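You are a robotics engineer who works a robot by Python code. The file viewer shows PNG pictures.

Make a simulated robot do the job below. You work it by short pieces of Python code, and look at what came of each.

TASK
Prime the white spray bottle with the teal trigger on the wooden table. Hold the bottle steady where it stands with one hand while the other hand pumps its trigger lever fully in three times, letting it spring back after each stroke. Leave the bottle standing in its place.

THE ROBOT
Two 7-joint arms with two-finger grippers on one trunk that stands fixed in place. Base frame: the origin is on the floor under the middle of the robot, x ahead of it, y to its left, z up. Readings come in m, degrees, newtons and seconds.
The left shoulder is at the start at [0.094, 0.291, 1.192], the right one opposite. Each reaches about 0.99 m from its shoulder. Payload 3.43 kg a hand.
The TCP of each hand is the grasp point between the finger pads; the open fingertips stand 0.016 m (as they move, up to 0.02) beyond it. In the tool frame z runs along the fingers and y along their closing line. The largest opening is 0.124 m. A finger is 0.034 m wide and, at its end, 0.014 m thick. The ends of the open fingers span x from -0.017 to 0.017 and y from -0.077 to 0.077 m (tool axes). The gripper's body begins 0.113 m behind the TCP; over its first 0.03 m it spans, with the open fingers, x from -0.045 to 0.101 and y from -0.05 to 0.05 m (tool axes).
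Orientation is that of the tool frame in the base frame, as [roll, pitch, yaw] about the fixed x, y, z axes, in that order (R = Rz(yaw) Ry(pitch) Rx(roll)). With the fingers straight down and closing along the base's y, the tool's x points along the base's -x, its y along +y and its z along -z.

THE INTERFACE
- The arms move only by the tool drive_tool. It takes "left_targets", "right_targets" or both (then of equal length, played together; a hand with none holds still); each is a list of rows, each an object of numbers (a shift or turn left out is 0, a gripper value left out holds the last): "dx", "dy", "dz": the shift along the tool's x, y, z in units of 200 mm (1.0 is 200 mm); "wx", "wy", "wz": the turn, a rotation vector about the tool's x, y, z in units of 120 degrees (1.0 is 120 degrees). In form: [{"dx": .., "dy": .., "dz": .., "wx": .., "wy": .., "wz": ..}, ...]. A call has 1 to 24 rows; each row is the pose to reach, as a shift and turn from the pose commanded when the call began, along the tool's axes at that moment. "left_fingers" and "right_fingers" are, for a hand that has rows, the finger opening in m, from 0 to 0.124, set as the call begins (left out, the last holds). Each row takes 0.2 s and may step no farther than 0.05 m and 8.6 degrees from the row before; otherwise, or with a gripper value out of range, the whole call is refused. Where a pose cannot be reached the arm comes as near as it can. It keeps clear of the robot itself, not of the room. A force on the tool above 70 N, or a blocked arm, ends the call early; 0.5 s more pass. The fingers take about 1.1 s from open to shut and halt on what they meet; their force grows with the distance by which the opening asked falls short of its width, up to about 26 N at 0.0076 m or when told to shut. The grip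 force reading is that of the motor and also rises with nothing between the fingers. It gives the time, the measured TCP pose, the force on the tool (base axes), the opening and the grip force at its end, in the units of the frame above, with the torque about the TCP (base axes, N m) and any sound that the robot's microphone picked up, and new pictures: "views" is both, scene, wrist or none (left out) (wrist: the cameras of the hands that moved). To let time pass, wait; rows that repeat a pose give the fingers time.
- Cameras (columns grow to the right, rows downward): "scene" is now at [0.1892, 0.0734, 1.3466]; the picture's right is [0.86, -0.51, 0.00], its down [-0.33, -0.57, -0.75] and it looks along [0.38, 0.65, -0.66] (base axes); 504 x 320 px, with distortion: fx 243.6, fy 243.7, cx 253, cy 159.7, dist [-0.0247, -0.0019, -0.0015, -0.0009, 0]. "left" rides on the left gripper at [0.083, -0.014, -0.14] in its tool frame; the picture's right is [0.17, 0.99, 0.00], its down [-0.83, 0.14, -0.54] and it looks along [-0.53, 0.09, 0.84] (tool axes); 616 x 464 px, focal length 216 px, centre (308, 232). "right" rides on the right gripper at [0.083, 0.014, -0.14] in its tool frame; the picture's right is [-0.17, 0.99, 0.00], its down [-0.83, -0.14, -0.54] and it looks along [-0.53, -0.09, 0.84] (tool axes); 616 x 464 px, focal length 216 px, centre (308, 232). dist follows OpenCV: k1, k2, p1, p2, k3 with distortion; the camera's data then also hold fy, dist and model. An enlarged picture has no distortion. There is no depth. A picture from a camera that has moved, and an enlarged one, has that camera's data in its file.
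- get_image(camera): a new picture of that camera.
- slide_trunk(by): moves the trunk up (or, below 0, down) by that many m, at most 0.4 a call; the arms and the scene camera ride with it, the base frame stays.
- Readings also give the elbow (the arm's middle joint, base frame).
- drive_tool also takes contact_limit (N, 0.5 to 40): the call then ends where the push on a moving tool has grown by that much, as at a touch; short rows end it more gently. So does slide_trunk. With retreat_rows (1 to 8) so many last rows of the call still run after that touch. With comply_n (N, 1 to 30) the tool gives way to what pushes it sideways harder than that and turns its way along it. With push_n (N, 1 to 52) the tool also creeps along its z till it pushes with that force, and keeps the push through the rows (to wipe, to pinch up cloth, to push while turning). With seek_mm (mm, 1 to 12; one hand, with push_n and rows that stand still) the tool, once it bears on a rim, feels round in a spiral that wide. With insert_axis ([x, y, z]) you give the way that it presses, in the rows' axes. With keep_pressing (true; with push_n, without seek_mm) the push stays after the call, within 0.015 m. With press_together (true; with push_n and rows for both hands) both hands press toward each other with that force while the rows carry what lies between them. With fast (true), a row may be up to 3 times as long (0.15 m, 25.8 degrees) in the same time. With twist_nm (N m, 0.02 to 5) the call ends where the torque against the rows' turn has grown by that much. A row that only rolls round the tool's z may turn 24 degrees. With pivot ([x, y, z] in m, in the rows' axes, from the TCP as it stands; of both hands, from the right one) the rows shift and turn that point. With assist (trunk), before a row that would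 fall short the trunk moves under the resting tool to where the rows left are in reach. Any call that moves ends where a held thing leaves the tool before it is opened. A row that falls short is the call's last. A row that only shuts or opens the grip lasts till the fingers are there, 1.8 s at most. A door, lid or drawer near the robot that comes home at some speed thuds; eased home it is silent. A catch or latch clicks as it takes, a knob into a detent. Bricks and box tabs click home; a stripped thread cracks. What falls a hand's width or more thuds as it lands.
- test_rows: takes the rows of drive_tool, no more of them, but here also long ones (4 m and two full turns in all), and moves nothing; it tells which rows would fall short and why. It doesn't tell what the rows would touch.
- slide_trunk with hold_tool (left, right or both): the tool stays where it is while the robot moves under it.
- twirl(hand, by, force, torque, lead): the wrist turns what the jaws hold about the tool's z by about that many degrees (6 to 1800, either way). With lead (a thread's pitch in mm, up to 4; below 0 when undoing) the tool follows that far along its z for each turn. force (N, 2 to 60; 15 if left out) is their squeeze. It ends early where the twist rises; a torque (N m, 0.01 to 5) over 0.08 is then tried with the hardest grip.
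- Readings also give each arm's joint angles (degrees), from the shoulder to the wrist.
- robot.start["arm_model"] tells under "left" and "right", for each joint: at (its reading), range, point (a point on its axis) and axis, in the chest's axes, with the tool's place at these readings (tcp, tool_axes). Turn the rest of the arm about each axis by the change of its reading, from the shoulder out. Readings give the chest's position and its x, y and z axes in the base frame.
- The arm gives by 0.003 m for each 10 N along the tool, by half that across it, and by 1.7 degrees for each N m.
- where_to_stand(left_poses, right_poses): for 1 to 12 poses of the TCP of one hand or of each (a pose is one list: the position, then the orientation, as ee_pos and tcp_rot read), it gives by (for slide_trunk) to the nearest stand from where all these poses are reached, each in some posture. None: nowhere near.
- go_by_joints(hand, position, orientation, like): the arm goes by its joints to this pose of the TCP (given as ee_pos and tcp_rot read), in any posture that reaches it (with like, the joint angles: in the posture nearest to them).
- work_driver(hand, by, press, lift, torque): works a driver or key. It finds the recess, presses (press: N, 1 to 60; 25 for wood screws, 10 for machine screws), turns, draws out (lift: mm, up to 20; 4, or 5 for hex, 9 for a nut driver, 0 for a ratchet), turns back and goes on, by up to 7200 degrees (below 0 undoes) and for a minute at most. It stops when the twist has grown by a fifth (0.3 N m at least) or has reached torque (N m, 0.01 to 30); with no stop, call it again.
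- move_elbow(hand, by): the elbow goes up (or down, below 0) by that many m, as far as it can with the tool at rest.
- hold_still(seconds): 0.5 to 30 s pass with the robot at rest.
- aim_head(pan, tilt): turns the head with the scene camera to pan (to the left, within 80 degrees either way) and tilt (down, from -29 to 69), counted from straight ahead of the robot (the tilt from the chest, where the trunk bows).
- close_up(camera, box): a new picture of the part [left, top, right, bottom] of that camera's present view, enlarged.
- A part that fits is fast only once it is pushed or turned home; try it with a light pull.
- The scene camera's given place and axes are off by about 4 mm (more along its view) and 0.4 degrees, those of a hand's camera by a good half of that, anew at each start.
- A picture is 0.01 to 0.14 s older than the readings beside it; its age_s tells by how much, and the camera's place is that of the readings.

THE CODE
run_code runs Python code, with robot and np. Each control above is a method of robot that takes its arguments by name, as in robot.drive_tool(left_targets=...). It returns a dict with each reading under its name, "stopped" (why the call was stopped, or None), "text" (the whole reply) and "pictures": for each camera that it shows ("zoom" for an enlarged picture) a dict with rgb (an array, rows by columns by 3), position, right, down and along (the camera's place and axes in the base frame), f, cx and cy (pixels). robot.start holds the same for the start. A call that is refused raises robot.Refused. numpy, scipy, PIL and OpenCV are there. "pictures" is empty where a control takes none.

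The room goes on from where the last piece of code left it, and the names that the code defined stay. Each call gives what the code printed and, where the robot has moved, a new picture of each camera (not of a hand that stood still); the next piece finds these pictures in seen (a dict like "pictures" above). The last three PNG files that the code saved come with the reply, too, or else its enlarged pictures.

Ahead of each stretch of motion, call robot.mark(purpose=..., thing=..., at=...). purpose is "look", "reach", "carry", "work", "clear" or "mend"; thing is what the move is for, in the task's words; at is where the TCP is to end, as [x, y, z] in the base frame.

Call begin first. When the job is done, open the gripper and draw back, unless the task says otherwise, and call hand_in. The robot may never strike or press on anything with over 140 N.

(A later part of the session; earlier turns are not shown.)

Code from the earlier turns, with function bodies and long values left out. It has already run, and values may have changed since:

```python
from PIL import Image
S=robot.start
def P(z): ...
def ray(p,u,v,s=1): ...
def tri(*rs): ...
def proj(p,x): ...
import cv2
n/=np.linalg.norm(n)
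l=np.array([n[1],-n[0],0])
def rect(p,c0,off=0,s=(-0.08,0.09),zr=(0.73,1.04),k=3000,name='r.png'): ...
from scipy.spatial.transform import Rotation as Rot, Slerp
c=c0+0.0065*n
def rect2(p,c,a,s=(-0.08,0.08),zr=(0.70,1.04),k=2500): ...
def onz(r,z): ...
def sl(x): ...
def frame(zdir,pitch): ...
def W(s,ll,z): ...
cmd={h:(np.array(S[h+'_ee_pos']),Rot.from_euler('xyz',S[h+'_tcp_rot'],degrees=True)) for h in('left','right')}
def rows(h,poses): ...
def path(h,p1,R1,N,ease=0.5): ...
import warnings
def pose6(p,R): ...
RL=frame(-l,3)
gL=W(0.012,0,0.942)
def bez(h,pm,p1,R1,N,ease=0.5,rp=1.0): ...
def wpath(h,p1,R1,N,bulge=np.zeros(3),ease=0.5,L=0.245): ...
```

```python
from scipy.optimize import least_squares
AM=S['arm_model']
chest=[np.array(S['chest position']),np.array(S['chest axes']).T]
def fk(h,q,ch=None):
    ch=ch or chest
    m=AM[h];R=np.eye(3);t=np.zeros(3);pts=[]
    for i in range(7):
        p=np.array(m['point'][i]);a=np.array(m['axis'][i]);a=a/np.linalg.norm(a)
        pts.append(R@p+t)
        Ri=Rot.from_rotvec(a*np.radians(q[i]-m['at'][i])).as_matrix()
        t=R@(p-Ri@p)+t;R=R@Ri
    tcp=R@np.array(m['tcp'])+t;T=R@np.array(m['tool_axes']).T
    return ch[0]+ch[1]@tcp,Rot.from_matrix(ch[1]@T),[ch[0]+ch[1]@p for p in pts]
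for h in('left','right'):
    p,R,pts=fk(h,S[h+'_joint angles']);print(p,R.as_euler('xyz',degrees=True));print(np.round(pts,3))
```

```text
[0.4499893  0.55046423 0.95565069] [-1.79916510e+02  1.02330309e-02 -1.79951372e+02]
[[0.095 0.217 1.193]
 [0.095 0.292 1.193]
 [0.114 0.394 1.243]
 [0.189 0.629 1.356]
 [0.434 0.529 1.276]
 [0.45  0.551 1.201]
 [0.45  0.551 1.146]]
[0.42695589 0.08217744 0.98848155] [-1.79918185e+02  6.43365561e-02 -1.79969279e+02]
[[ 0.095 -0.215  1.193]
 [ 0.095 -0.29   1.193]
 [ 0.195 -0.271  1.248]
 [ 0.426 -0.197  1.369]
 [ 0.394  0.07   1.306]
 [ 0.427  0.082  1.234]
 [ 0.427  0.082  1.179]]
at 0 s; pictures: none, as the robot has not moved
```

```python
def ik(h,p,R,q0,ch=None,ez=None,wq=1e-5):
    rg=np.array(AM[h]['range'])
    q0=np.clip(q0,rg[:,0]+1.1,rg[:,1]-1.1)
    def f(q):
        a,b,pts=fk(h,q,ch)
        r=[*(a-p),*(0.3*(b*R.inv()).as_rotvec()),*(wq*(q-q0))]
        if ez is not None: r.append(0.1*(pts[3][2]-ez))
        return r
    s=least_squares(f,q0,bounds=(rg[:,0]+1,rg[:,1]-1),max_nfev=60)
    a,b,pts=fk(h,s.x,ch)
    return s.x,np.linalg.norm(s.fun[:6]),pts
for z,pr,yaw in[(0.82,10,8),(0.83,15,8)]:
    zd=Rot.from_euler('z',yaw,degrees=True).apply(-n)
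    RR=frame(zd,pr);gR=W(0.0,-0.002,z)-0.008*zd
    q=np.array(S['right_joint angles'])
    for p,R in wpath('right',gR,RR,8):
        q,e,pts=ik('right',p,R,q)
        print('  ',np.round(q),round(e,4),np.round(pts[3],3))
    for ez in (1.2,1.15,1.1,1.05,1.0,0.95,0.9):
        q,e,pts=ik('right',gR,RR,q,ez=ez)
        print(z,pr,yaw,np.round(q),round(e,4),np.round(pts[3],3),np.round(pts[5],3))
q=np.array(S['left_joint angles'])
for p,R in path('left',gL+0.07*l,RL,8)+[(gL,RL)]:
    q,e,pts=ik('left',p,R,q)
    print('L ',np.round(q),round(e,4),np.round(pts[3],3),np.round(pts[5],3))
```

```text
[ 150.  -11. -102.   99.  -68.   16. -162.] 0.0 [ 0.431 -0.187  1.353]
   [ 147.  -13. -106.   98.  -61.    3. -168.] 0.0 [ 0.435 -0.171  1.331]
   [ 150.  -20. -120.   96.  -42.   -7. -171.] 0.0 [ 0.418 -0.133  1.336]
   [ 149.  -22. -126.   99.  -32.  -24. -171.] 0.0484 [ 0.417 -0.121  1.324]
   [ 144.  -22. -124.  102.  -35.  -40. -171.] 0.1176 [ 0.425 -0.121  1.299]
   [ 138.  -22. -120.  105.  -45.  -56. -171.] 0.1812 [ 0.434 -0.12   1.266]
   [ 113.  -22. -111.  105.  -83.  -88. -171.] 0.2272 [ 0.432 -0.118  1.117]
   [ 112.  -22. -115.  107.  -83.  -95. -171.] 0.2516 [ 0.431 -0.118  1.11 ]
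0.82 10 8 [ 112.  -22. -114.  107.  -83.  -95. -171.] 0.2516 [ 0.431 -0.118  1.111] [0.264 0.069 0.952]
0.82 10 8 [ 112.  -22. -115.  107.  -83.  -95. -171.] 0.2516 [ 0.431 -0.118  1.111] [0.264 0.069 0.951]
0.82 10 8 [ 112.  -22. -115.  107.  -83.  -95. -171.] 0.2516 [ 0.431 -0.118  1.11 ] [0.264 0.069 0.951]
0.82 10 8 [ 112.  -22. -115.  107.  -83.  -95. -171.] 0.2516 [ 0.431 -0.118  1.11 ] [0.264 0.069 0.951]
0.82 10 8 [ 112.  -22. -115.  107.  -83.  -95. -171.] 0.2516 [ 0.431 -0.118  1.109] [0.264 0.069 0.95 ]
0.82 10 8 [ 112.  -22. -115.  107.  -83.  -95. -171.] 0.2516 [ 0.431 -0.118  1.109] [0.264 0.069 0.95 ]
0.82 10 8 [ 112.  -22. -115.  107.  -83.  -95. -171.] 0.2516 [ 0.431 -0.118  1.108] [0.263 0.069 0.949]
   [ 150.  -11. -101.   99.  -68.   17. -162.] 0.0 [ 0.43  -0.187  1.355]
   [ 148.  -13. -106.   97.  -61.    5. -168.] 0.0 [ 0.434 -0.171  1.334]
   [ 152.  -20. -119.   96.  -42.   -4. -171.] 0.0 [ 0.414 -0.133  1.344]
   [ 151.  -22. -125.   99.  -32.  -20. -171.] 0.0456 [ 0.411 -0.121  1.336]
   [ 147.  -22. -123.  102.  -34.  -36. -171.] 0.1126 [ 0.42  -0.121  1.314]
   [ 142.  -22. -120.  105.  -42.  -50. -171.] 0.1752 [ 0.428 -0.12   1.288]
   [ 123.  -22. -112.  108.  -72.  -76. -171.] 0.2233 [ 0.44  -0.118  1.176]
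   [ 114.  -22. -112.  108.  -83.  -90. -171.] 0.2482 [ 0.434 -0.118  1.124]
0.83 15 8 [ 114.  -22. -112.  108.  -83.  -90. -171.] 0.2482 [ 0.434 -0.118  1.125] [0.267 0.073 0.969]
0.83 15 8 [ 114.  -22. -112.  108.  -83.  -90. -171.] 0.2482 [ 0.434 -0.118  1.125] [0.267 0.073 0.969]
0.83 15 8 [ 114.  -22. -112.  108.  -83.  -90. -171.] 0.2482 [ 0.434 -0.118  1.124] [0.267 0.073 0.968]
0.83 15 8 [ 114.  -22. -113.  108.  -83.  -90. -171.] 0.2482 [ 0.434 -0.118  1.124] [0.267 0.073 0.968]
0.83 15 8 [ 114.  -22. -113.  108.  -83.  -90. -171.] 0.2482 [ 0.434 -0.118  1.123] [0.267 0.073 0.968]
0.83 15 8 [ 114.  -22. -113.  108.  -83.  -90. -171.] 0.2482 [ 0.434 -0.118  1.123] [0.267 0.073 0.967]
0.83 15 8 [ 114.  -22. -113.  108.  -83.  -90. -171.] 0.2482 [ 0.434 -0.118  1.122] [0.267 0.073 0.967]
L  [ 22. 111.   9. 119. -70.  14. 124.] 0.0 [0.154 0.65  1.324] [0.423 0.55  1.197]
L  [ 43. 108. -12. 125. -61.   9. 121.] 0.0 [0.107 0.661 1.307] [0.386 0.552 1.186]
L  [ 58. 114. -37. 131. -38.   4. 114.] 0.0 [0.061 0.652 1.328] [0.347 0.557 1.162]
L  [ 65. 116. -58. 133. -14.   1. 101.] 0.0 [0.033 0.649 1.327] [0.312 0.563 1.125]
L  [ 68. 114. -74. 133.   8.   3.  86.] 0.0 [0.028 0.655 1.307] [0.288 0.569 1.079]
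L  [ 67. 109. -85. 130.  26.   8.  75.] 0.0 [0.044 0.666 1.273] [0.277 0.573 1.03 ]
L  [ 66. 102. -92. 125.  40.  15.  68.] 0.0 [0.066 0.675 1.236] [0.277 0.574 0.986]
L  [ 65.  97. -95. 121.  49.  20.  66.] 0.0 [0.084 0.678 1.205] [0.281 0.574 0.955]
L  [ 70.  90. -89. 121.  40.  12.  65.] 0.0 [0.113 0.677 1.168] [0.339 0.534 0.955]
at 0 s; pictures: none, as the robot has not moved
```

```python
flip=Rot.from_euler('z',180,degrees=True)
rng=np.random.default_rng(0)
for z,pr,yaw in[(0.82,10,8),(0.82,5,5)]:
    zd=Rot.from_euler('z',yaw,degrees=True).apply(-n)
    RR=frame(zd,pr)*flip;gR=W(0.0,-0.002,z)-0.008*zd
    q=np.array([100,-20,-100,60,-40,-40,-40.])
    for ez in (1.25,1.2,1.15,1.1,1.05,1.0,0.95,0.9):
        q,e,pts=ik('right',gR,RR,q,ez=ez)
        print(z,pr,yaw,np.round(q),round(e,4),np.round(pts[3],3),np.round(pts[5],3))
    print((cmd['right'][1].inv()*RR).as_rotvec(degrees=True))
    sols=[]
    for i in range(30):
        rg=np.array(AM['right']['range'])
        q,e,pts=ik('right',gR,RR,rng.uniform(rg[:,0],rg[:,1]))
        if e<1e-3: print('   ',np.round(q),np.round(pts[3],3))
```

```text
0.82 10 8 [ 101.  -22. -129.   60.   26.  -24.  -90.] 0.0043 [ 0.409 -0.122  1.042] [0.44  0.179 0.866]
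0.82 10 8 [ 101.  -22. -129.   60.   26.  -24.  -90.] 0.0033 [ 0.408 -0.122  1.04 ] [0.44  0.179 0.865]
0.82 10 8 [ 101.  -22. -128.   59.   26.  -24.  -91.] 0.0023 [ 0.407 -0.122  1.038] [0.44  0.18  0.865]
0.82 10 8 [ 100.  -22. -128.   59.   26.  -23.  -91.] 0.0014 [ 0.406 -0.122  1.036] [0.44  0.181 0.864]
0.82 10 8 [ 100.  -22. -128.   59.   26.  -23.  -92.] 0.0003 [ 0.404 -0.122  1.034] [0.44  0.182 0.863]
0.82 10 8 [  93.  -19. -116.   59.   22.  -18. -105.] 0.0 [ 0.394 -0.139  1.   ] [0.44  0.182 0.863]
0.82 10 8 [  82.  -16.  -97.   60.   14.  -13. -126.] 0.0 [ 0.363 -0.153  0.95 ] [0.44  0.182 0.863]
0.82 10 8 [  67.  -18.  -72.   61.    1.  -10. -153.] 0.0 [ 0.301 -0.145  0.9  ] [0.44  0.182 0.863]
[-79.05990347  49.15976248  93.94945916]
    [ 100.  -22. -127.   58.   26.  -23.  -92.] [ 0.404 -0.122  1.033]
    [  58.  -22.  -55.   61.   -8.  -11. -171.] [ 0.256 -0.123  0.884]
    [  74.  -16.  -83.   61.    8.  -11. -140.] [ 0.332 -0.153  0.92 ]
    [  62.  -20.  -62.   61.   -4.  -10. -164.] [ 0.273 -0.132  0.889]
    [  77.  -16.  -88.   60.   10.  -11. -136.] [ 0.342 -0.154  0.929]
    [  62.  -20.  -62.   61.   -4.  -10. -163.] [ 0.276 -0.133  0.889]
    [ 100.  -22. -127.   58.   26.  -23.  -92.] [ 0.404 -0.122  1.033]
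    [  79.  -16.  -92.   60.   12.  -12. -131.] [ 0.352 -0.154  0.939]
    [  58.  -22.  -55.   61.   -8.  -11. -171.] [ 0.256 -0.123  0.884]
    [  79.  -16.  -92.   60.   12.  -12. -131.] [ 0.352 -0.154  0.939]
0.82 5 5 [  95.  -22. -127.   56.   33.  -24.  -97.] 0.0054 [ 0.391 -0.122  1.01 ] [0.428 0.181 0.846]
0.82 5 5 [  95.  -22. -127.   56.   33.  -23.  -98.] 0.0044 [ 0.389 -0.122  1.008] [0.428 0.182 0.845]
0.82 5 5 [  94.  -22. -126.   56.   33.  -23.  -99.] 0.0033 [ 0.388 -0.121  1.005] [0.428 0.183 0.844]
0.82 5 5 [  94.  -22. -125.   55.   33.  -22.  -99.] 0.0023 [ 0.386 -0.121  1.003] [0.427 0.184 0.843]
0.82 5 5 [  93.  -22. -125.   55.   33.  -22. -100.] 0.0012 [ 0.384 -0.121  1.   ] [0.427 0.185 0.842]
0.82 5 5 [  92.  -22. -124.   54.   33.  -21. -101.] 0.0001 [ 0.382 -0.121  0.998] [0.427 0.185 0.841]
0.82 5 5 [  82.  -18. -104.   56.   26.  -12. -122.] 0.0 [ 0.355 -0.14   0.95 ] [0.427 0.185 0.841]
0.82 5 5 [  67.  -18.  -78.   58.   12.   -5. -150.] 0.0 [ 0.299 -0.141  0.901] [0.427 0.185 0.841]
[-85.67006479  50.22143343  93.23296116]
    [  86.  -19. -112.   55.   29.  -15. -114.] [ 0.367 -0.135  0.967]
    [  65.  -19.  -73.   58.    8.   -4. -155.] [ 0.286 -0.137  0.894]
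    [  90.  -21. -119.   55.   31.  -19. -106.] [ 0.377 -0.127  0.986]
    [  92.  -22. -124.   54.   33.  -21. -101.] [ 0.382 -0.121  0.997]
    [  62.  -20.  -68.   58.    5.   -4. -160.] [ 0.274 -0.133  0.889]
    [  91.  -21. -122.   55.   32.  -20. -103.] [ 0.38  -0.123  0.993]
    [  86.  -19. -113.   55.   29.  -16. -113.] [ 0.369 -0.134  0.97 ]
    [  92.  -22. -124.   54.   33.  -21. -101.] [ 0.382 -0.121  0.997]
    [  92.  -22. -124.   54.   33.  -21. -101.] [ 0.382 -0.121  0.997]
at 0 s; pictures: none, as the robot has not moved
```

```python
for z,pr,yaw in[(0.82,10,8),(0.82,5,5),(0.82,0,5),(0.82,5,2),(0.82,0,0),(0.82,5,10)]:
  for bulge in ([0.03,-0.03,-0.0],[0.08,-0.06,0.0]):
    zd=Rot.from_euler('z',yaw,degrees=True).apply(-n)
    RR=frame(zd,pr+.1)*flip;gR=W(0.0,-0.002,z)-0.008*zd;preR=gR-0.09*RR.apply([0,0,1])
    t=robot.test_rows(right_targets=rows('right',wpath('right',preR,RR,20,np.array(bulge))+[((gR+preR)/2,RR),(gR,RR)]))['text']
    print(z,pr,yaw,bulge,t[:300])
```

```text
0.82 10 8 [0.03, -0.03, -0.0] every row is in reach
0.82 10 8 [0.08, -0.06, 0.0] every row is in reach
0.82 5 5 [0.03, -0.03, -0.0] right hand would fall short: row 22 (row 22: the arm would meet the robot's body; short by 0.017 m and 0.0 degrees; another posture of the arm reaches the last pose; with assist the robot looks for a place from which the rows are in reach)
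0.82 5 5 [0.08, -0.06, 0.0] right hand would fall short: row 22 (row 22: the arm would meet the robot's body; short by 0.019 m and 0.0 degrees; another posture of the arm reaches the last pose; with assist the robot looks for a place from which the rows are in reach)
0.82 0 5 [0.03, -0.03, -0.0] right hand would fall short: row 22 (row 22: the arm would meet the robot's body; short by 0.033 m and 0.0 degrees; the last pose is in reach with the trunk moved by -0.05 m; with assist the robot looks for a place from which the rows are in reach)
0.82 0 5 [0.08, -0.06, 0.0] right hand would fall short: row 22 (row 22: the arm would meet the robot's body; short by 0.035 m and 0.0 degrees; the last pose is in reach with the trunk moved by -0.05 m; with assist the robot looks for a place from which the rows are in reach)
0.82 5 2 [0.03, -0.03, -0.0] right hand would fall short: row 22 (row 22: the arm would meet the robot's body; short by 0.02 m and 0.0 degrees; another posture of the arm reaches the last pose; with assist the robot looks for a place from which the rows are in reach)
0.82 5 2 [0.08, -0.06, 0.0] right hand would fall short: row 22 (row 22: the arm would meet the robot's body; short by 0.022 m and 0.0 degrees; another posture of the arm reaches the last pose; with assist the robot looks for a place from which the rows are in reach)
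0.82 0 0 [0.03, -0.03, -0.0] right hand would fall short: row 22 (row 22: the arm would meet the robot's body; short by 0.032 m and 0.0 degrees; the last pose is in reach with the trunk moved by -0.05 m; with assist the robot looks for a place from which the rows are in reach)
0.82 0 0 [0.08, -0.06, 0.0] right hand would fall short: row 22 (row 22: the arm would meet the robot's body; short by 0.045 m and 0.0 degrees; the last pose is in reach with the trunk moved by -0.05 m; with assist the robot looks for a place from which the rows are in reach)
0.82 5 10 [0.03, -0.03, -0.0] right hand would fall short: row 22 (row 22: the arm would meet the robot's body; short by 0.012 m and 0.0 degrees; another posture of the arm reaches the last pose; with assist the robot looks for a place from which the rows are in reach)
0.82 5 10 [0.08, -0.06, 0.0] right hand would fall short: row 22 (row 22: the arm would meet the robot's body; short by 0.02 m and 0.0 degrees; another posture of the arm reaches the last pose; with assist the robot looks for a place from which the rows are in reach)
at 0 s; pictures: scene
```

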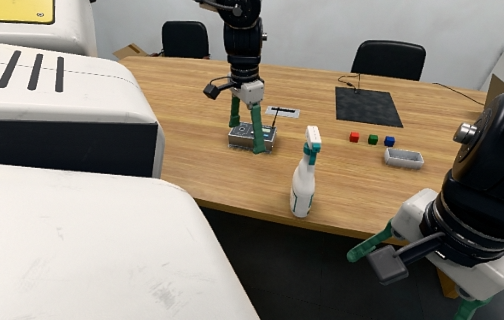

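```python
for z in (0.81,0.83):
 for pr in (10,15,20):
  for yaw in (0,4,8):
    zd=Rot.from_euler('z',yaw,degrees=True).apply(-n)
    RR=frame(zd,pr+.1)*flip;a=RR.apply([0,0,1]);gR=W(0.0,-0.002,z);preR=gR-0.10*a
    rr=wpath('right',preR,RR,18,np.array([0.03,-0.03,0]))+[(gR-d*a,RR) for d in(0.06,0.03,0.02,0.01,0,-0.01)]
    t=robot.test_rows(right_targets=rows('right',rr))['text']
    print(z,pr,yaw,t[:170])
```

```text
0.81 10 0 right hand would fall short: row 22, 24 (row 22: the arm would meet the robot's body; short by 0.008 m and 0.0 degrees; the last pose is in reach with the trunk moved by 
0.81 10 4 right hand would fall short: row 22 (row 22: the arm would meet the robot's body; short by 0.006 m and 0.0 degrees; the last pose is in reach with the trunk moved by -0.0
0.81 10 8 right hand would fall short: row 23 (row 23: the arm would meet the robot's body; short by 0.011 m and 0.0 degrees; the last pose is in reach with the trunk moved by -0.0
0.81 15 0 right hand would fall short: row 24 (row 24: the arm would meet the robot's body; short by 0.008 m and 0.0 degrees; the last pose is in reach with the trunk moved by -0.0
0.81 15 4 right hand would fall short: row 24 (row 24: the arm would meet the robot's body; short by 0.007 m and 0.0 degrees; the last pose is in reach with the trunk moved by -0.0
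0.81 15 8 right hand would fall short: row 24 (row 24: the arm would meet the robot's body; short by 0.01 m and 0.0 degrees; the last pose is in reach with the trunk moved by -0.05
0.81 20 0 every row is in reach
0.81 20 4 every row is in reach
0.81 20 8 every row is in reach
0.83 10 0 right hand would fall short: row 23, 24 (row 23: the arm would meet the robot's body; short by 0.011 m and 0.0 degrees; the last pose is in reach with the trunk moved by 
0.83 10 4 right hand would fall short: row 23 (row 23: the arm would meet the robot's body; short by 0.009 m and 0.0 degrees; another posture of the arm reaches the last pose; with
0.83 10 8 right hand would fall short: row 23 (row 23: the arm would meet the robot's body; short by 0.007 m and 0.0 degrees; the last pose is in reach with the trunk moved by -0.0
0.83 15 0 every row is in reach
0.83 15 4 every row is in reach
0.83 15 8 every row is in reach
0.83 20 0 every row is in reach
0.83 20 4 every row is in reach
0.83 20 8 every row is in reach
at 0 s; pictures: scene
```

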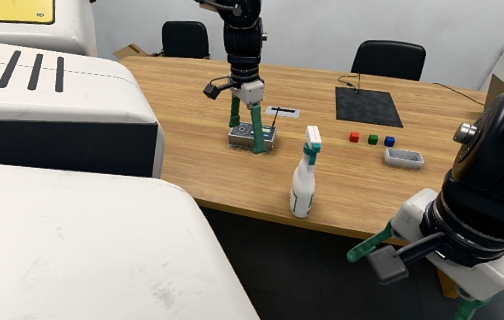

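```python
RR=frame(-n,16)*flip;aR=RR.apply([0,0,1]);gR=W(0.008,-0.001,0.82);preR=gR-0.09*aR
RL=frame(-l,2);aL=RL.apply([0,0,1]);gL=W(0.014,0,0.942);preL=gL-0.06*aL
pr_=wpath('right',preR,RR,20,np.array([0.03,-0.03,0]),ease=0.5)
pl_=path('left',preL,RL,20,ease=0.7)
rr=pr_+[(gR-d*aR,RR) for d in(0.06,0.03,0.0,-0.005)]
ll=pl_+[(gL-d*aL,RL) for d in(0.04,0.02,0.0,-0.005)]
print(robot.test_rows(right_targets=rows('right',rr),left_targets=rows('left',ll),left_fingers=0.085)['text'])
def steps(h,ps):
    ps=[cmd[h]]+ps
    return max(np.linalg.norm(a[0]-b[0]) for a,b in zip(ps,ps[1:])),max(np.degrees((a[1].inv()*b[1]).magnitude()) for a,b in zip(ps,ps[1:]))
print(steps('right',pr_),steps('left',pl_))
tips=np.array([[x,y,0.02] for x in(-.017,.017) for y in(-.077,.077)])
for (p,R),(p2,R2) in zip(pr_,pl_):
    a=np.array([sl(x) for x in p+R.apply(tips)]);b=np.array([sl(x) for x in p2+R2.apply(tips)])
    print(sl(p),a.min(0),'|',sl(p2),b.min(0))
```

```text
every row is in reach
(np.float64(0.02227834657697085), np.float64(8.491570909279714)) (np.float64(0.008616576367606255), np.float64(6.272175758183649))
[ 0.3334 -0.0734  0.9789] [ 0.2584 -0.127   0.9557] | [-0.061   0.1599  0.9548] [-0.1347  0.1026  0.9335]
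[ 0.3269 -0.0647  0.9685] [ 0.25   -0.1134  0.9413] | [-0.0588  0.1569  0.9545] [-0.1331  0.0995  0.9315]
[ 0.3184 -0.0547  0.9572] [ 0.2396 -0.0972  0.9257] | [-0.0559  0.153   0.954 ] [-0.131   0.0958  0.9291]
[ 0.3078 -0.0438  0.9457] [ 0.2275 -0.0789  0.9096] | [-0.0524  0.1484  0.9536] [-0.1285  0.0915  0.9264]
[ 0.2948 -0.0325  0.9344] [ 0.2137 -0.0589  0.8938] | [-0.0485  0.1431  0.953 ] [-0.1254  0.0868  0.9236]
[ 0.2798 -0.0212  0.9238] [ 0.1986 -0.0379  0.879 ] | [-0.0441  0.1373  0.9524] [-0.122   0.082   0.9209]
[ 0.2629 -0.0106  0.9142] [ 0.1826 -0.0234  0.8657] | [-0.0394  0.1311  0.9517] [-0.1182  0.0771  0.9185]
[ 0.2446 -0.0012  0.9057] [ 0.1658 -0.0228  0.8544] | [-0.0345  0.1246  0.951 ] [-0.114   0.0723  0.9165]
[0.2254 0.0066 0.8984] [ 0.147  -0.0239  0.8452] | [-0.0294  0.1178  0.9503] [-0.1095  0.0678  0.915 ]
[0.206  0.0126 0.8921] [ 0.1293 -0.0267  0.8382] | [-0.0243  0.1109  0.9495] [-0.1047  0.0635  0.9142]
[0.1869 0.0166 0.8867] [ 0.1133 -0.0309  0.8332] | [-0.0191  0.1041  0.9488] [-0.0997  0.0595  0.9139]
[0.1689 0.0185 0.8818] [ 0.0995 -0.0364  0.8299] | [-0.0141  0.0973  0.9481] [-0.0946  0.056   0.9143]
[0.1524 0.0186 0.8773] [ 0.0882 -0.0426  0.8279] | [-0.0091  0.0908  0.9474] [-0.0895  0.0527  0.9152]
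[0.1378 0.0172 0.8728] [ 0.0796 -0.0493  0.8268] | [-0.0045  0.0846  0.9467] [-0.0845  0.0498  0.9166]
[0.1254 0.0147 0.8682] [ 0.0736 -0.0559  0.8262] | [-1.000e-04  7.880e-02  9.461e-01] [-0.0796  0.0472  0.9183]
[0.1153 0.0115 0.8634] [ 0.07   -0.062   0.8258] | [0.0038 0.0735 0.9455] [-0.0751  0.045   0.9202]
[0.1074 0.008  0.8585] [ 0.0684 -0.0674  0.8253] | [0.0073 0.0689 0.945 ] [-0.0711  0.043   0.9221]
[0.1015 0.0046 0.8536] [ 0.0683 -0.0719  0.8247] | [0.0102 0.065  0.9446] [-0.0676  0.0414  0.9239]
[0.0973 0.0015 0.8489] [ 0.0692 -0.0754  0.8238] | [0.0125 0.062  0.9443] [-0.0649  0.0402  0.9254]
[ 0.0945 -0.001   0.8448] [ 0.0706 -0.078   0.823 ] | [0.014  0.06   0.9441] [-0.063   0.0394  0.9264]
at 0 s; pictures: scene
```

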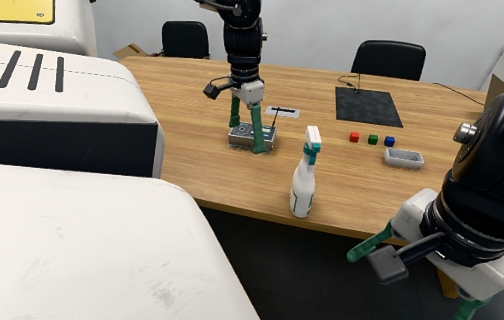

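```python
box=np.array([[x,y,z] for x in(-.045,.101) for y in(-.05,.05) for z in(-.113,-.16)])
print('right body min s',min(min(sl(x)[0] for x in p+R.apply(box)) for p,R in pr_),'left body min l',min(min(sl(x)[1] for x in p+R.apply(box)) for p,R in pl_))
def go(left=None,right=None,**kw):
    a={}
    if left is not None:a['left_targets']=rows('left',left)
    if right is not None:a['right_targets']=rows('right',right)
    r=robot.drive_tool(**a,**kw)
    for h,ps in(('left',left),('right',right)):
        if ps is not None:
            cmd[h]=ps[-1] if not r['stopped'] else (np.array(r[h+'_ee_pos']),Rot.from_euler('xyz',r[h+'_tcp_rot'],degrees=True))
    return r
if min(min(sl(x)[0] for x in p+R.apply(box)) for p,R in pr_)>0.1:
    robot.mark(purpose='reach',thing='white spray bottle',at=[float(v) for v in preR])
    r=go(left=pl_,right=pr_,left_fingers=0.085)
    print(r['text']);print(preL,preR)
```

```text
right body min s 0.1684 left body min l 0.0981
t: 4.6
left_ee_pos: [0.4925, 0.4278, 0.9437]
left_tcp_rot: [174.1, 88.1, 140.0]
left_contact_force: [-0.2, -0.2, -0.8]
left_torque: [0.0, -0.05, 0.02]
left_finger_gap: 0.0845
left_grip_force: 0.1
left_joint angles: [70.7, 95.8, -98.7, 121.3, 48.2, 19.3, 64.9]
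left_elbow: [0.086, 0.6759, 1.1956]
right_ee_pos: [0.4973, 0.328, 0.846]
right_tcp_rot: [-179.9, -73.8, 55.8]
right_contact_force: [0.3, -0.6, -0.2]
right_torque: [0.02, 0.0, -0.03]
right_finger_gap: 0.1238
right_grip_force: 0.0
right_joint angles: [84.4, -6.2, -100.7, 87.8, 19.7, -40.2, -127.4]
right_elbow: [0.3826, -0.2174, 0.9483]
left joints allow a turn about the tool's z of: [230.0, -100.0]
right joints allow a turn about the tool's z of: [70.0, -70.0]
trunk travel left (down, up): [-0.345, 0.246]
chest position: [0.0781, 0.0011, 1.2042]
chest axes: [[0.8331, 0.0001, -0.5531], [0.0, 1.0, 0.0001], [0.5531, -0.0001, 0.8331]]
head pan, tilt: [59.5, 41.3]
[0.49088229 0.42874786 0.94409397] [0.49605103 0.32789024 0.84480736]
at 5 s; pictures: scene, right, left
```

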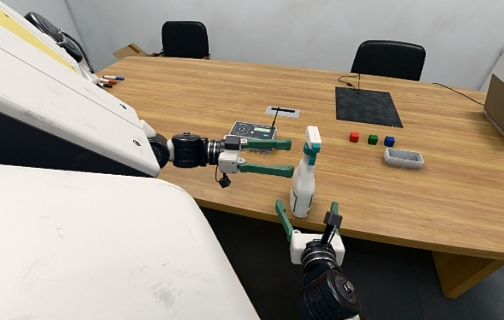

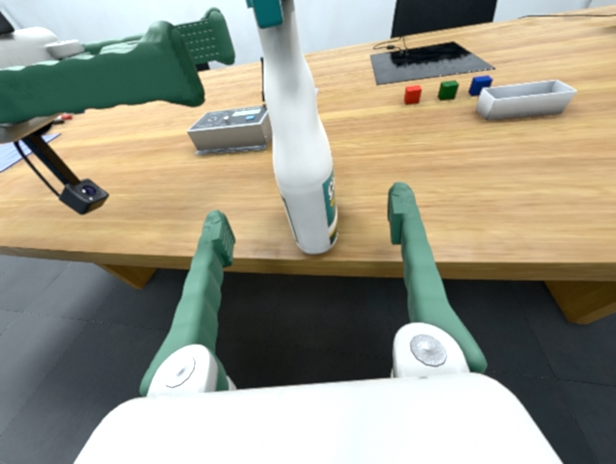

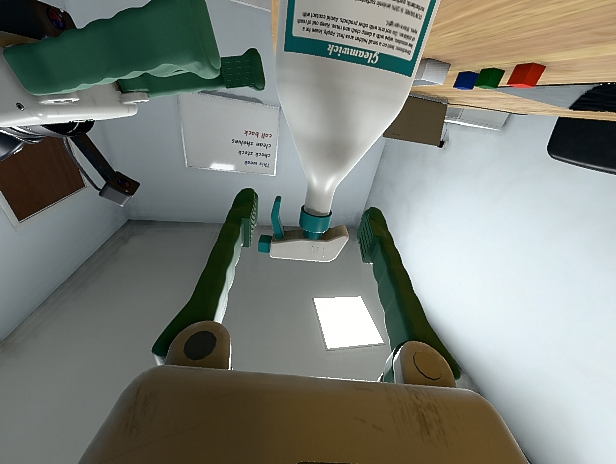

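```python
r_pre=r
SR,SL_=seen['right'],seen['left']
zl=P(robot.close_up(camera='left',box=[230,160,390,280]))
zr=P(robot.close_up(camera='right',box=[130,0,470,260]))
Image.fromarray(np.hstack([rect2(zr,c,l),rect2(SL_,c,n)])).save('r0.png')
Image.fromarray(rect2(zl,c,n,zr=(0.9,1.04),k=6000)).save('r1.png')
im=Image.fromarray(zl['rgb']);im.resize((im.width*2,im.height*2),Image.LANCZOS).save('r2.png')
```

```text
at 5 s; pictures: r0.png, r1.png, r2.png
```

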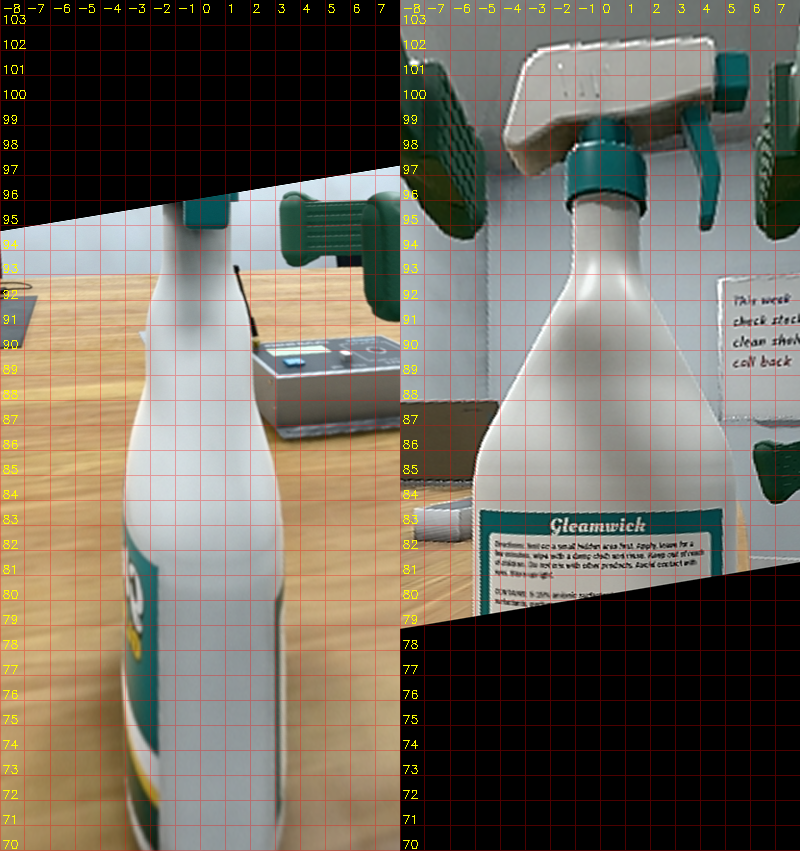

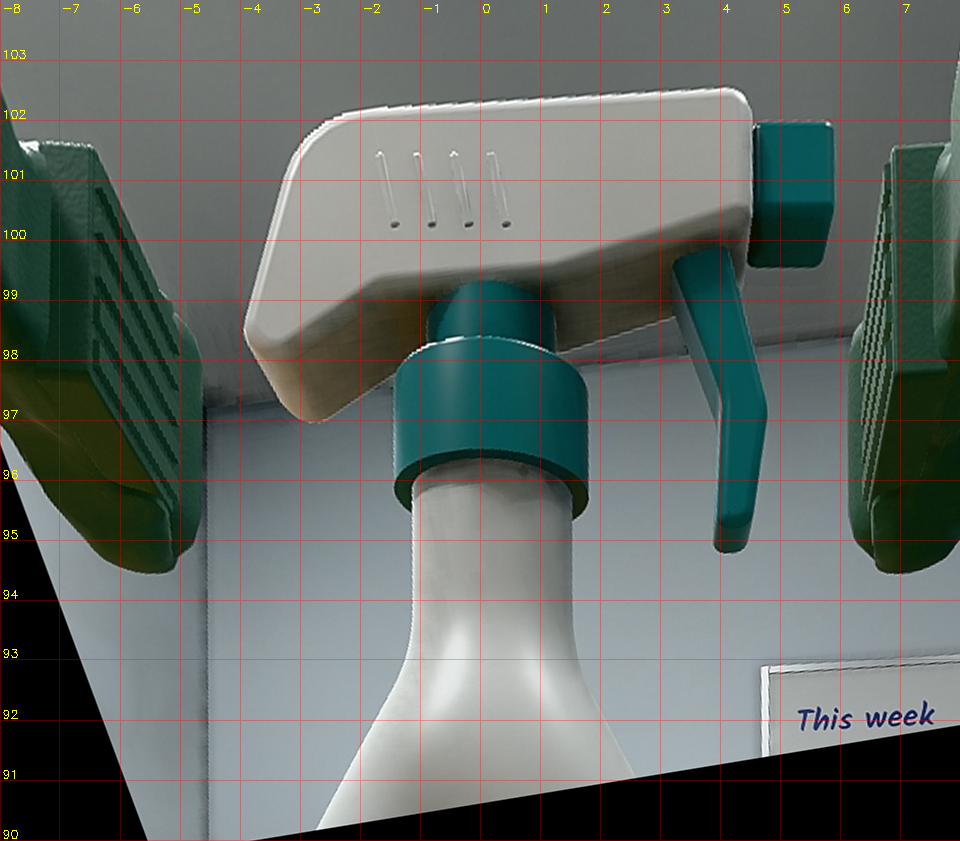

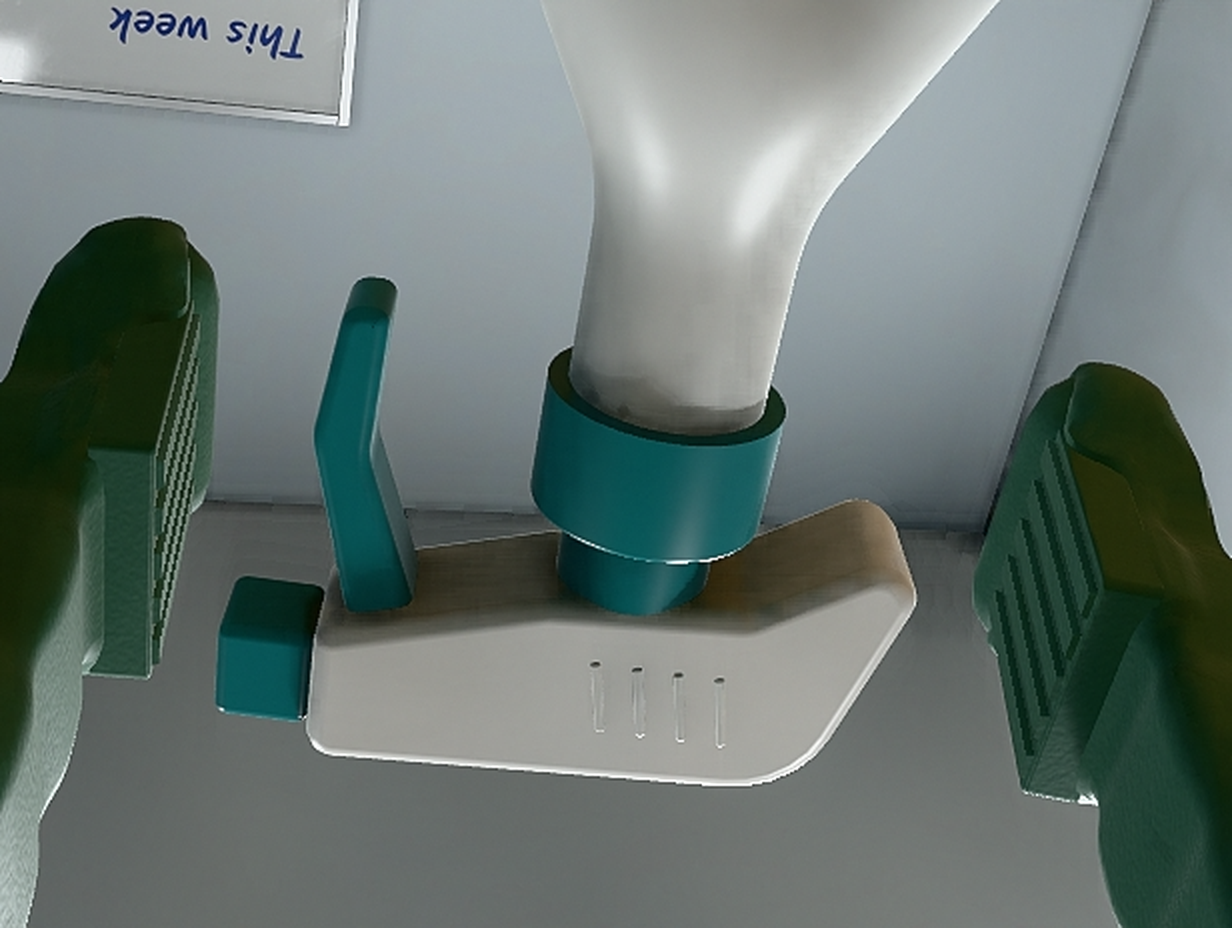

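```python
zf=P(robot.close_up(camera='right',box=[140,0,300,120]))
Image.fromarray(rect2(zf,c-0.028*n,l,s=(-0.03,0.11),zr=(0.90,0.98),k=7000)).save('r0.png')
zs=P(robot.close_up(camera='scene',box=[240,122,335,182]))
im=Image.fromarray(zs['rgb']);im.resize((im.width*2,im.height*2),Image.LANCZOS).save('r1.png')
print(sl(r['left_ee_pos']),sl(r['right_ee_pos']))
```

```text
[0.0139 0.0581 0.9437] [ 0.0937 -0.002   0.846 ]
at 5 s; pictures: r0.png, r1.png
```

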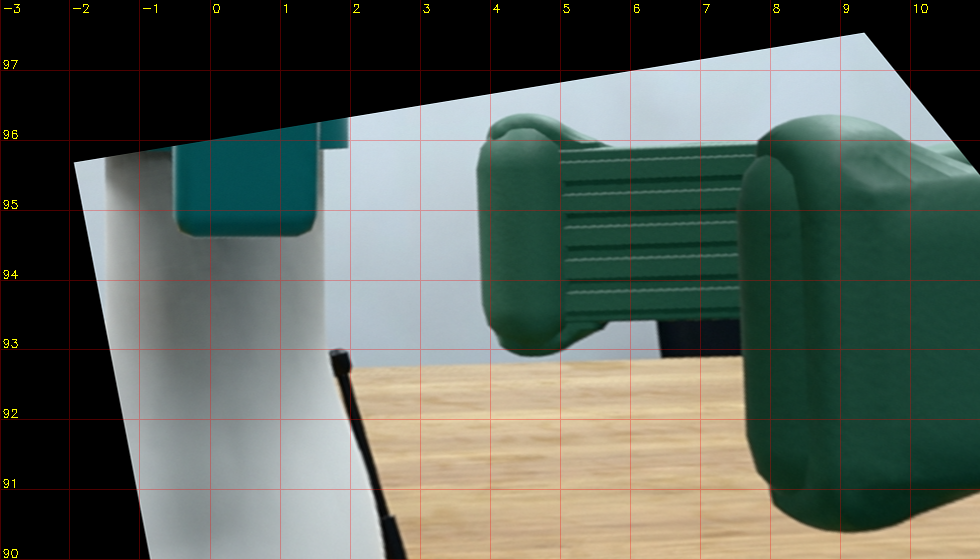

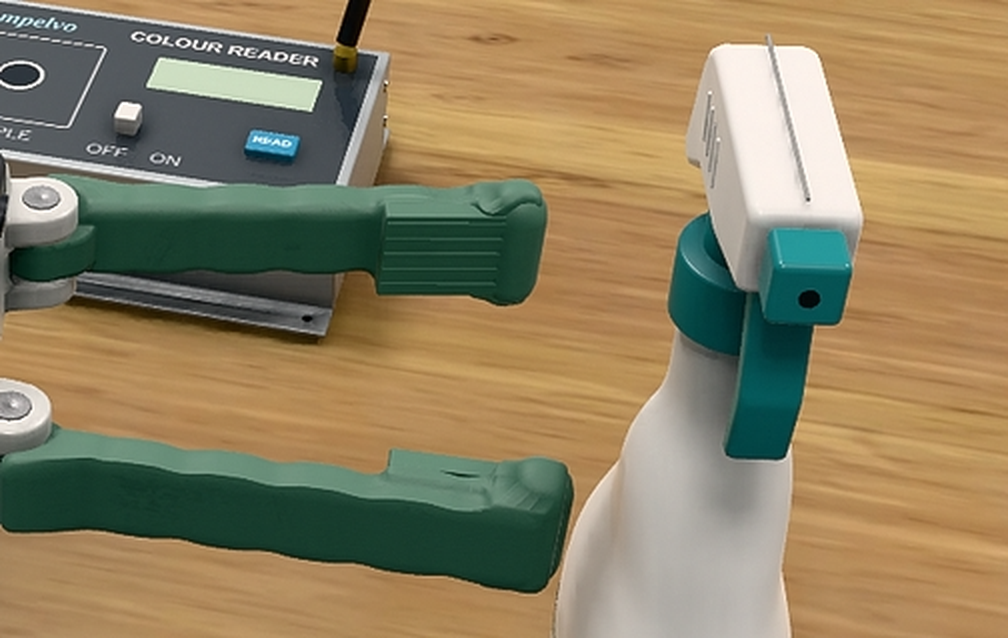

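```python
def toolrect(h,rd,p,x0=0.0125,k=6000):
    pos=np.array(rd[h+'_ee_pos']);R=Rot.from_euler('xyz',rd[h+'_tcp_rot'],degrees=True).as_matrix()
    ys=np.arange(-0.09,0.09,1/k);zs=np.arange(0.03,-0.04,-1/k)
    X=pos+x0*R[:,0]+ys[None,:,None]*R[:,1]+zs[:,None,None]*R[:,2]
    uv=proj(p,X).astype(np.float32)
    im=cv2.remap(p['rgb'],uv[...,0],uv[...,1],cv2.INTER_CUBIC).copy();ov=im.copy()
    for q in range(-9,9):
        x=int(round((q/100+.09)*k));cv2.line(ov,(x,0),(x,im.shape[0]),(255,0,0),1)
        for t in(im,ov):cv2.putText(t,str(q),(x+2,12),0,0.4,(255,255,0),1)
    for q in range(-4,3):
        y=int(round((.03-q/100)*k));cv2.line(ov,(0,y),(im.shape[1],y),(255,0,0),1)
        for t in(im,ov):cv2.putText(t,str(q),(2,y-2),0,0.4,(255,255,0),1)
    return cv2.addWeighted(im,.7,ov,.3,0)
zr2=P(robot.close_up(camera='right',box=[170,130,460,330]))
Image.fromarray(np.vstack([toolrect('right',r_pre,zr2),toolrect('left',r_pre,zl)])).save('r0.png')
print(RR.as_matrix()[:,1]@l,RL.as_matrix()[:,1]@n)
```

```text
-1.0 -0.9999999999999998
at 5 s; pictures: r0.png
```

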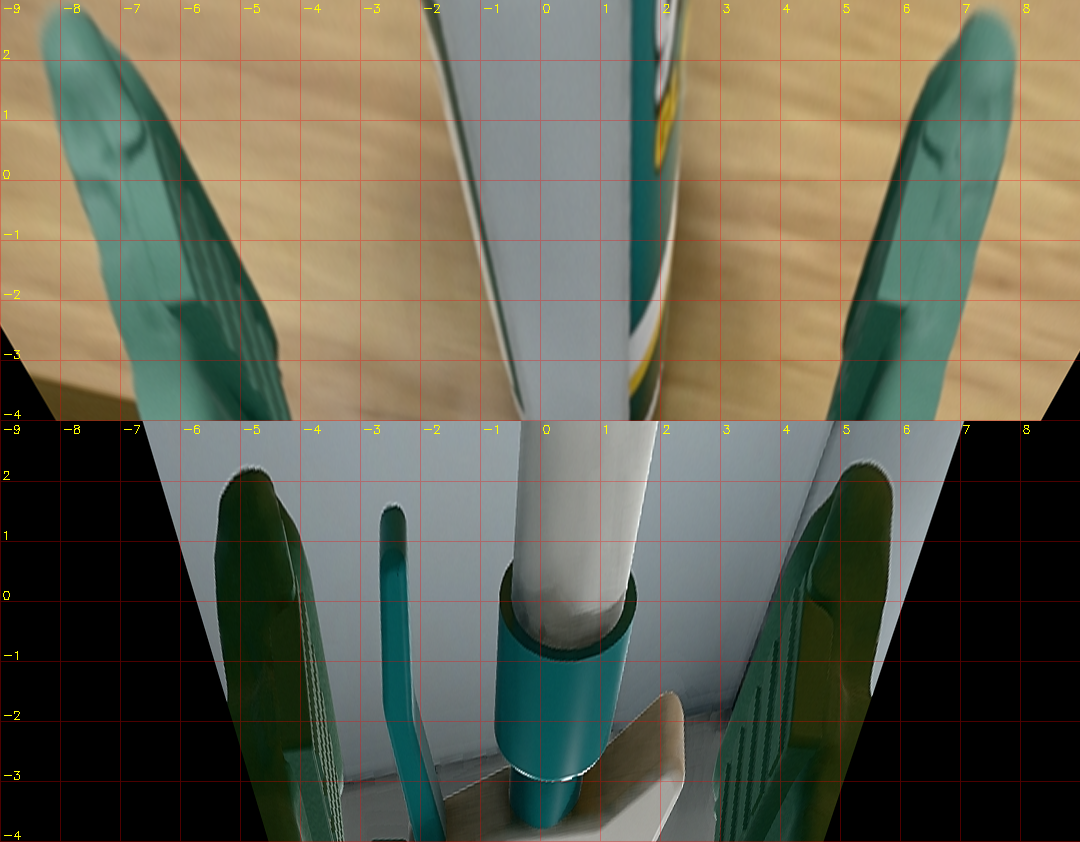

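```python
sB=-0.0126;sT=0.0476
gR=W(0.007,0.0008,0.819);gL=W((sB+sT)/2-0.002,-0.002,0.949)
pr_=path('right',gR,RR,7,ease=0.8);pl_=path('left',gL,RL,7,ease=0.8)
t=robot.test_rows(right_targets=rows('right',pr_),left_targets=rows('left',pl_),left_fingers=0.074)['text'];print(t)
if t.startswith('every'):
    robot.mark(purpose='reach',thing='white spray bottle',at=[float(v) for v in gR])
    r=go(left=pl_,right=pr_,left_fingers=0.074,views='wrist');print(r['text'])
    print(sl(r['left_ee_pos']),sl(r['right_ee_pos']))
    if not r['stopped'] and abs(sl(r['right_ee_pos'])[1])<0.0025 and np.linalg.norm(np.array(r['right_ee_pos'])-gR)<0.006:
        r=go(right=[cmd['right']],right_fingers=0.048);print(r['text'])
        print(sl(r['left_ee_pos']),sl(r['right_ee_pos']))
    zl=P(robot.close_up(camera='left',box=[220,160,400,320]))
    Image.fromarray(rect2(zl,c,n,zr=(0.9,1.04),k=6000)).save('r1.png')
```

```text
every row is in reach
t: 6.3
left_ee_pos: [0.5408, 0.3935, 0.95]
left_tcp_rot: [173.6, 88.3, 139.6]
left_contact_force: [-0.6, 0.4, 0.0]
left_torque: [0.03, 0.0, 0.03]
left_finger_gap: 0.0741
left_grip_force: 0.1
left_joint angles: [73.8, 90.2, -93.0, 121.3, 40.9, 11.9, 64.5]
left_elbow: [0.1139, 0.6762, 1.1699]
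right_ee_pos: [0.545, 0.4004, 0.819]
right_tcp_rot: [179.9, -74.0, 56.1]
right_contact_force: [-0.1, 0.3, -0.1]
right_torque: [-0.03, 0.04, -0.01]
right_finger_gap: 0.1238
right_grip_force: 0.0
right_joint angles: [83.3, -18.9, -98.2, 62.0, 14.1, -27.8, -122.5]
right_elbow: [0.3614, -0.1383, 0.9562]
left joints allow a turn about the tool's z of: [230.0, -100.0]
right joints allow a turn about the tool's z of: [0.0, -20.0]
trunk travel left (down, up): [-0.345, 0.246]
chest position: [0.0781, 0.0013, 1.2042]
chest axes: [[0.8331, 0.0, -0.5532], [0.0, 1.0, -0.0001], [0.5532, 0.0001, 0.8331]]
head pan, tilt: [59.5, 41.3]
[ 0.0151 -0.0011  0.95  ] [ 7.00e-03 -7.00e-04  8.19e-01]
t: 7.7
left_ee_pos: [0.5408, 0.3934, 0.9499]
left_tcp_rot: [173.8, 88.1, 139.8]
left_contact_force: [0.2, -0.1, 0.7]
left_mean force: [0.18, -0.02, 0.09]
left_torque: [-0.04, -0.02, 0.02]
left_finger_gap: 0.0741
left_grip_force: 0.1
left_joint angles: [73.8, 90.2, -93.0, 121.3, 40.9, 11.9, 64.5]
left_elbow: [0.1139, 0.6762, 1.1699]
right_ee_pos: [0.5446, 0.4009, 0.8177]
right_tcp_rot: [179.8, -74.0, 56.1]
right_contact_force: [1.5, -1.2, 0.0]
right_mean force: [0.58, -0.34, -0.06]
right_torque: [-0.07, 0.04, 0.03]
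right_finger_gap: 0.0565
right_grip_force: 25.5
right_joint angles: [83.4, -18.9, -98.2, 62.0, 14.1, -27.8, -122.5]
right_elbow: [0.3595, -0.1355, 0.9602]
right joints allow a turn about the tool's z of: [0.0, -20.0]
trunk travel left (down, up): [-0.345, 0.246]
chest position: [0.0783, 0.0011, 1.2042]
chest axes: [[0.833, 0.0001, -0.5533], [0.0, 1.0, 0.0001], [0.5533, -0.0001, 0.833]]
head pan, tilt: [59.5, 41.3]
[ 0.0152 -0.0012  0.9499] [ 6.800e-03 -1.000e-04  8.177e-01]
at 8 s; pictures: scene, right, left, r1.png
```

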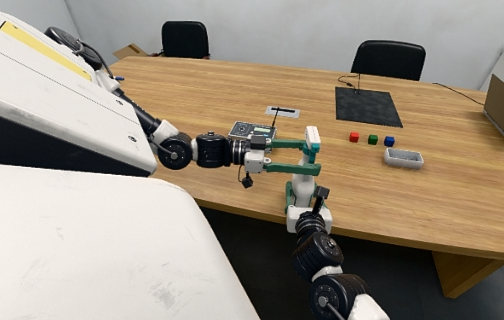

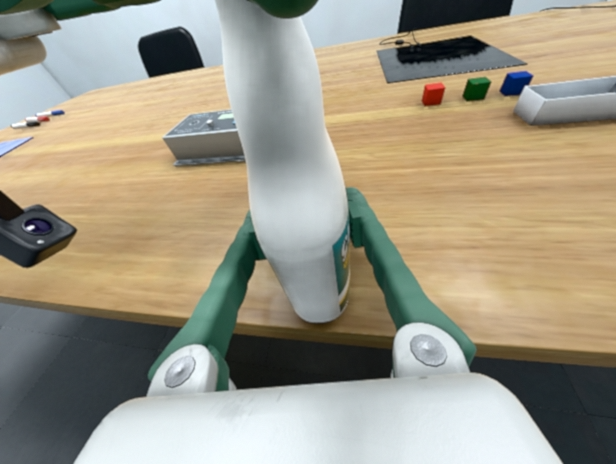

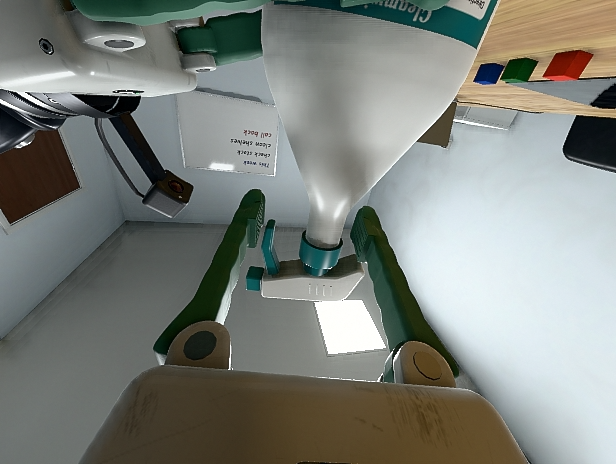

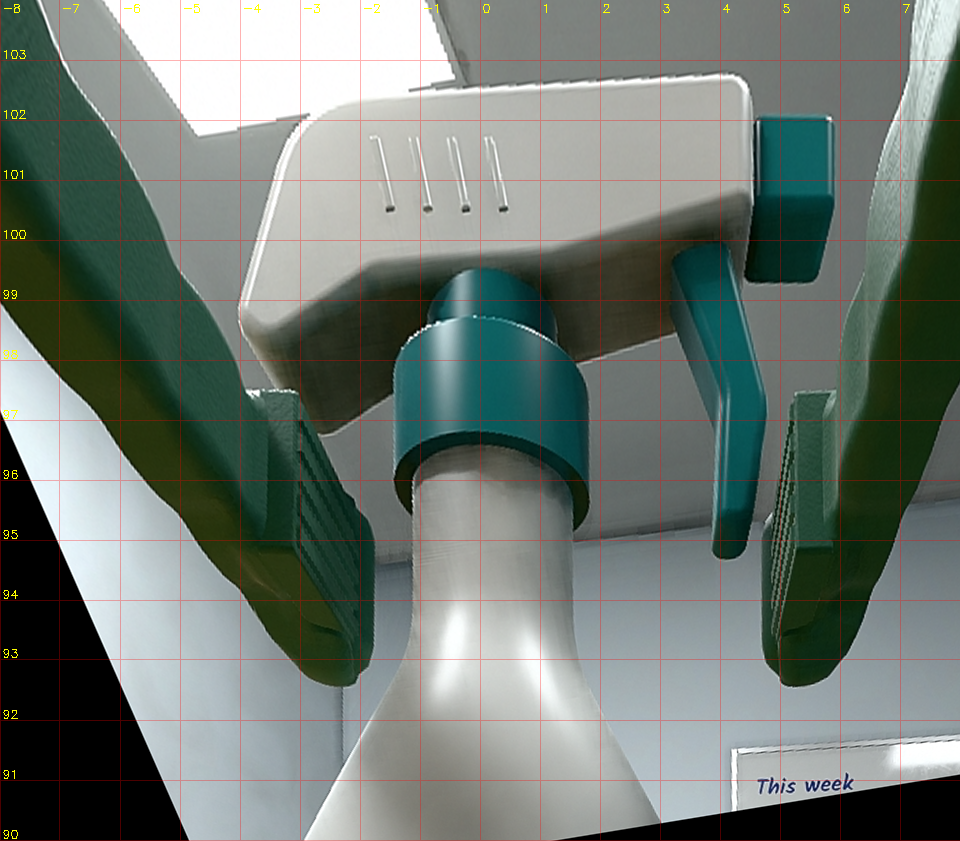

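```python
def Lp(s): return W(s,-0.002,0.949)
def look(name='r1.png',save=True):
    z=P(robot.close_up(camera='left',box=[220,160,400,320]))
    im=rect2(z,c,n,zr=(0.92,1.03),s=(-0.06,0.07),k=6000)
    if save: Image.fromarray(im).save(name)
    return im
def brief(r):
    print(r['t'],r['stopped'],sl(r['left_ee_pos']),r['left_finger_gap'],r['left_grip_force'],r['left_contact_force'],'| R',sl(r['right_ee_pos']),r['right_finger_gap'],r['right_grip_force'],r['right_contact_force'],r['right_torque'],[x for x in r['text'].split('\n') if 'sound' in x.lower() or 'heard' in x.lower()])
im_rest=look(save=False)
robot.mark(purpose='work',thing='trigger lever',at=[float(v) for v in Lp(0.0105)])
r=go(left=[(Lp(0.013),RL),(Lp(0.0105),RL)],left_fingers=0.044);brief(r);print(r['text'])
im1=look()
```

```text
8.6 None [ 0.0115 -0.0024  0.9479] 0.0472 7.4 [-0.8, -0.5, -0.2] | R [0.0044 0.0012 0.8189] 0.0565 25.6 [3.3, 0.4, 0.3] [0.05, -0.03, -0.02] ['heard: click']
t: 8.6
left_ee_pos: [0.5439, 0.3958, 0.9479]
left_tcp_rot: [170.0, 88.0, 136.0]
left_contact_force: [-0.8, -0.5, -0.2]
left_torque: [0.09, -0.04, -0.03]
left_finger_gap: 0.0472
left_grip_force: 7.4
left_joint angles: [73.9, 90.2, -92.7, 120.6, 40.5, 12.3, 64.9]
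left_elbow: [0.1139, 0.6762, 1.1699]
right_ee_pos: [0.5449, 0.4037, 0.8189]
right_tcp_rot: [179.8, -74.1, 56.1]
right_contact_force: [3.3, 0.4, 0.3]
right_torque: [0.05, -0.03, -0.02]
right_finger_gap: 0.0565
right_grip_force: 25.6
right_joint angles: [83.3, -19.0, -98.3, 61.9, 14.2, -27.7, -122.6]
right_elbow: [0.3607, -0.1358, 0.9624]
left joints allow a turn about the tool's z of: [230.0, -100.0]
trunk travel left (down, up): [-0.345, 0.246]
chest position: [0.0783, 0.0011, 1.2042]
chest axes: [[0.833, 0.0001, -0.5533], [0.0, 1.0, 0.0001], [0.5533, -0.0001, 0.833]]
head pan, tilt: [59.5, 41.3]
heard: click
at 9 s; pictures: scene, left, r1.png
```

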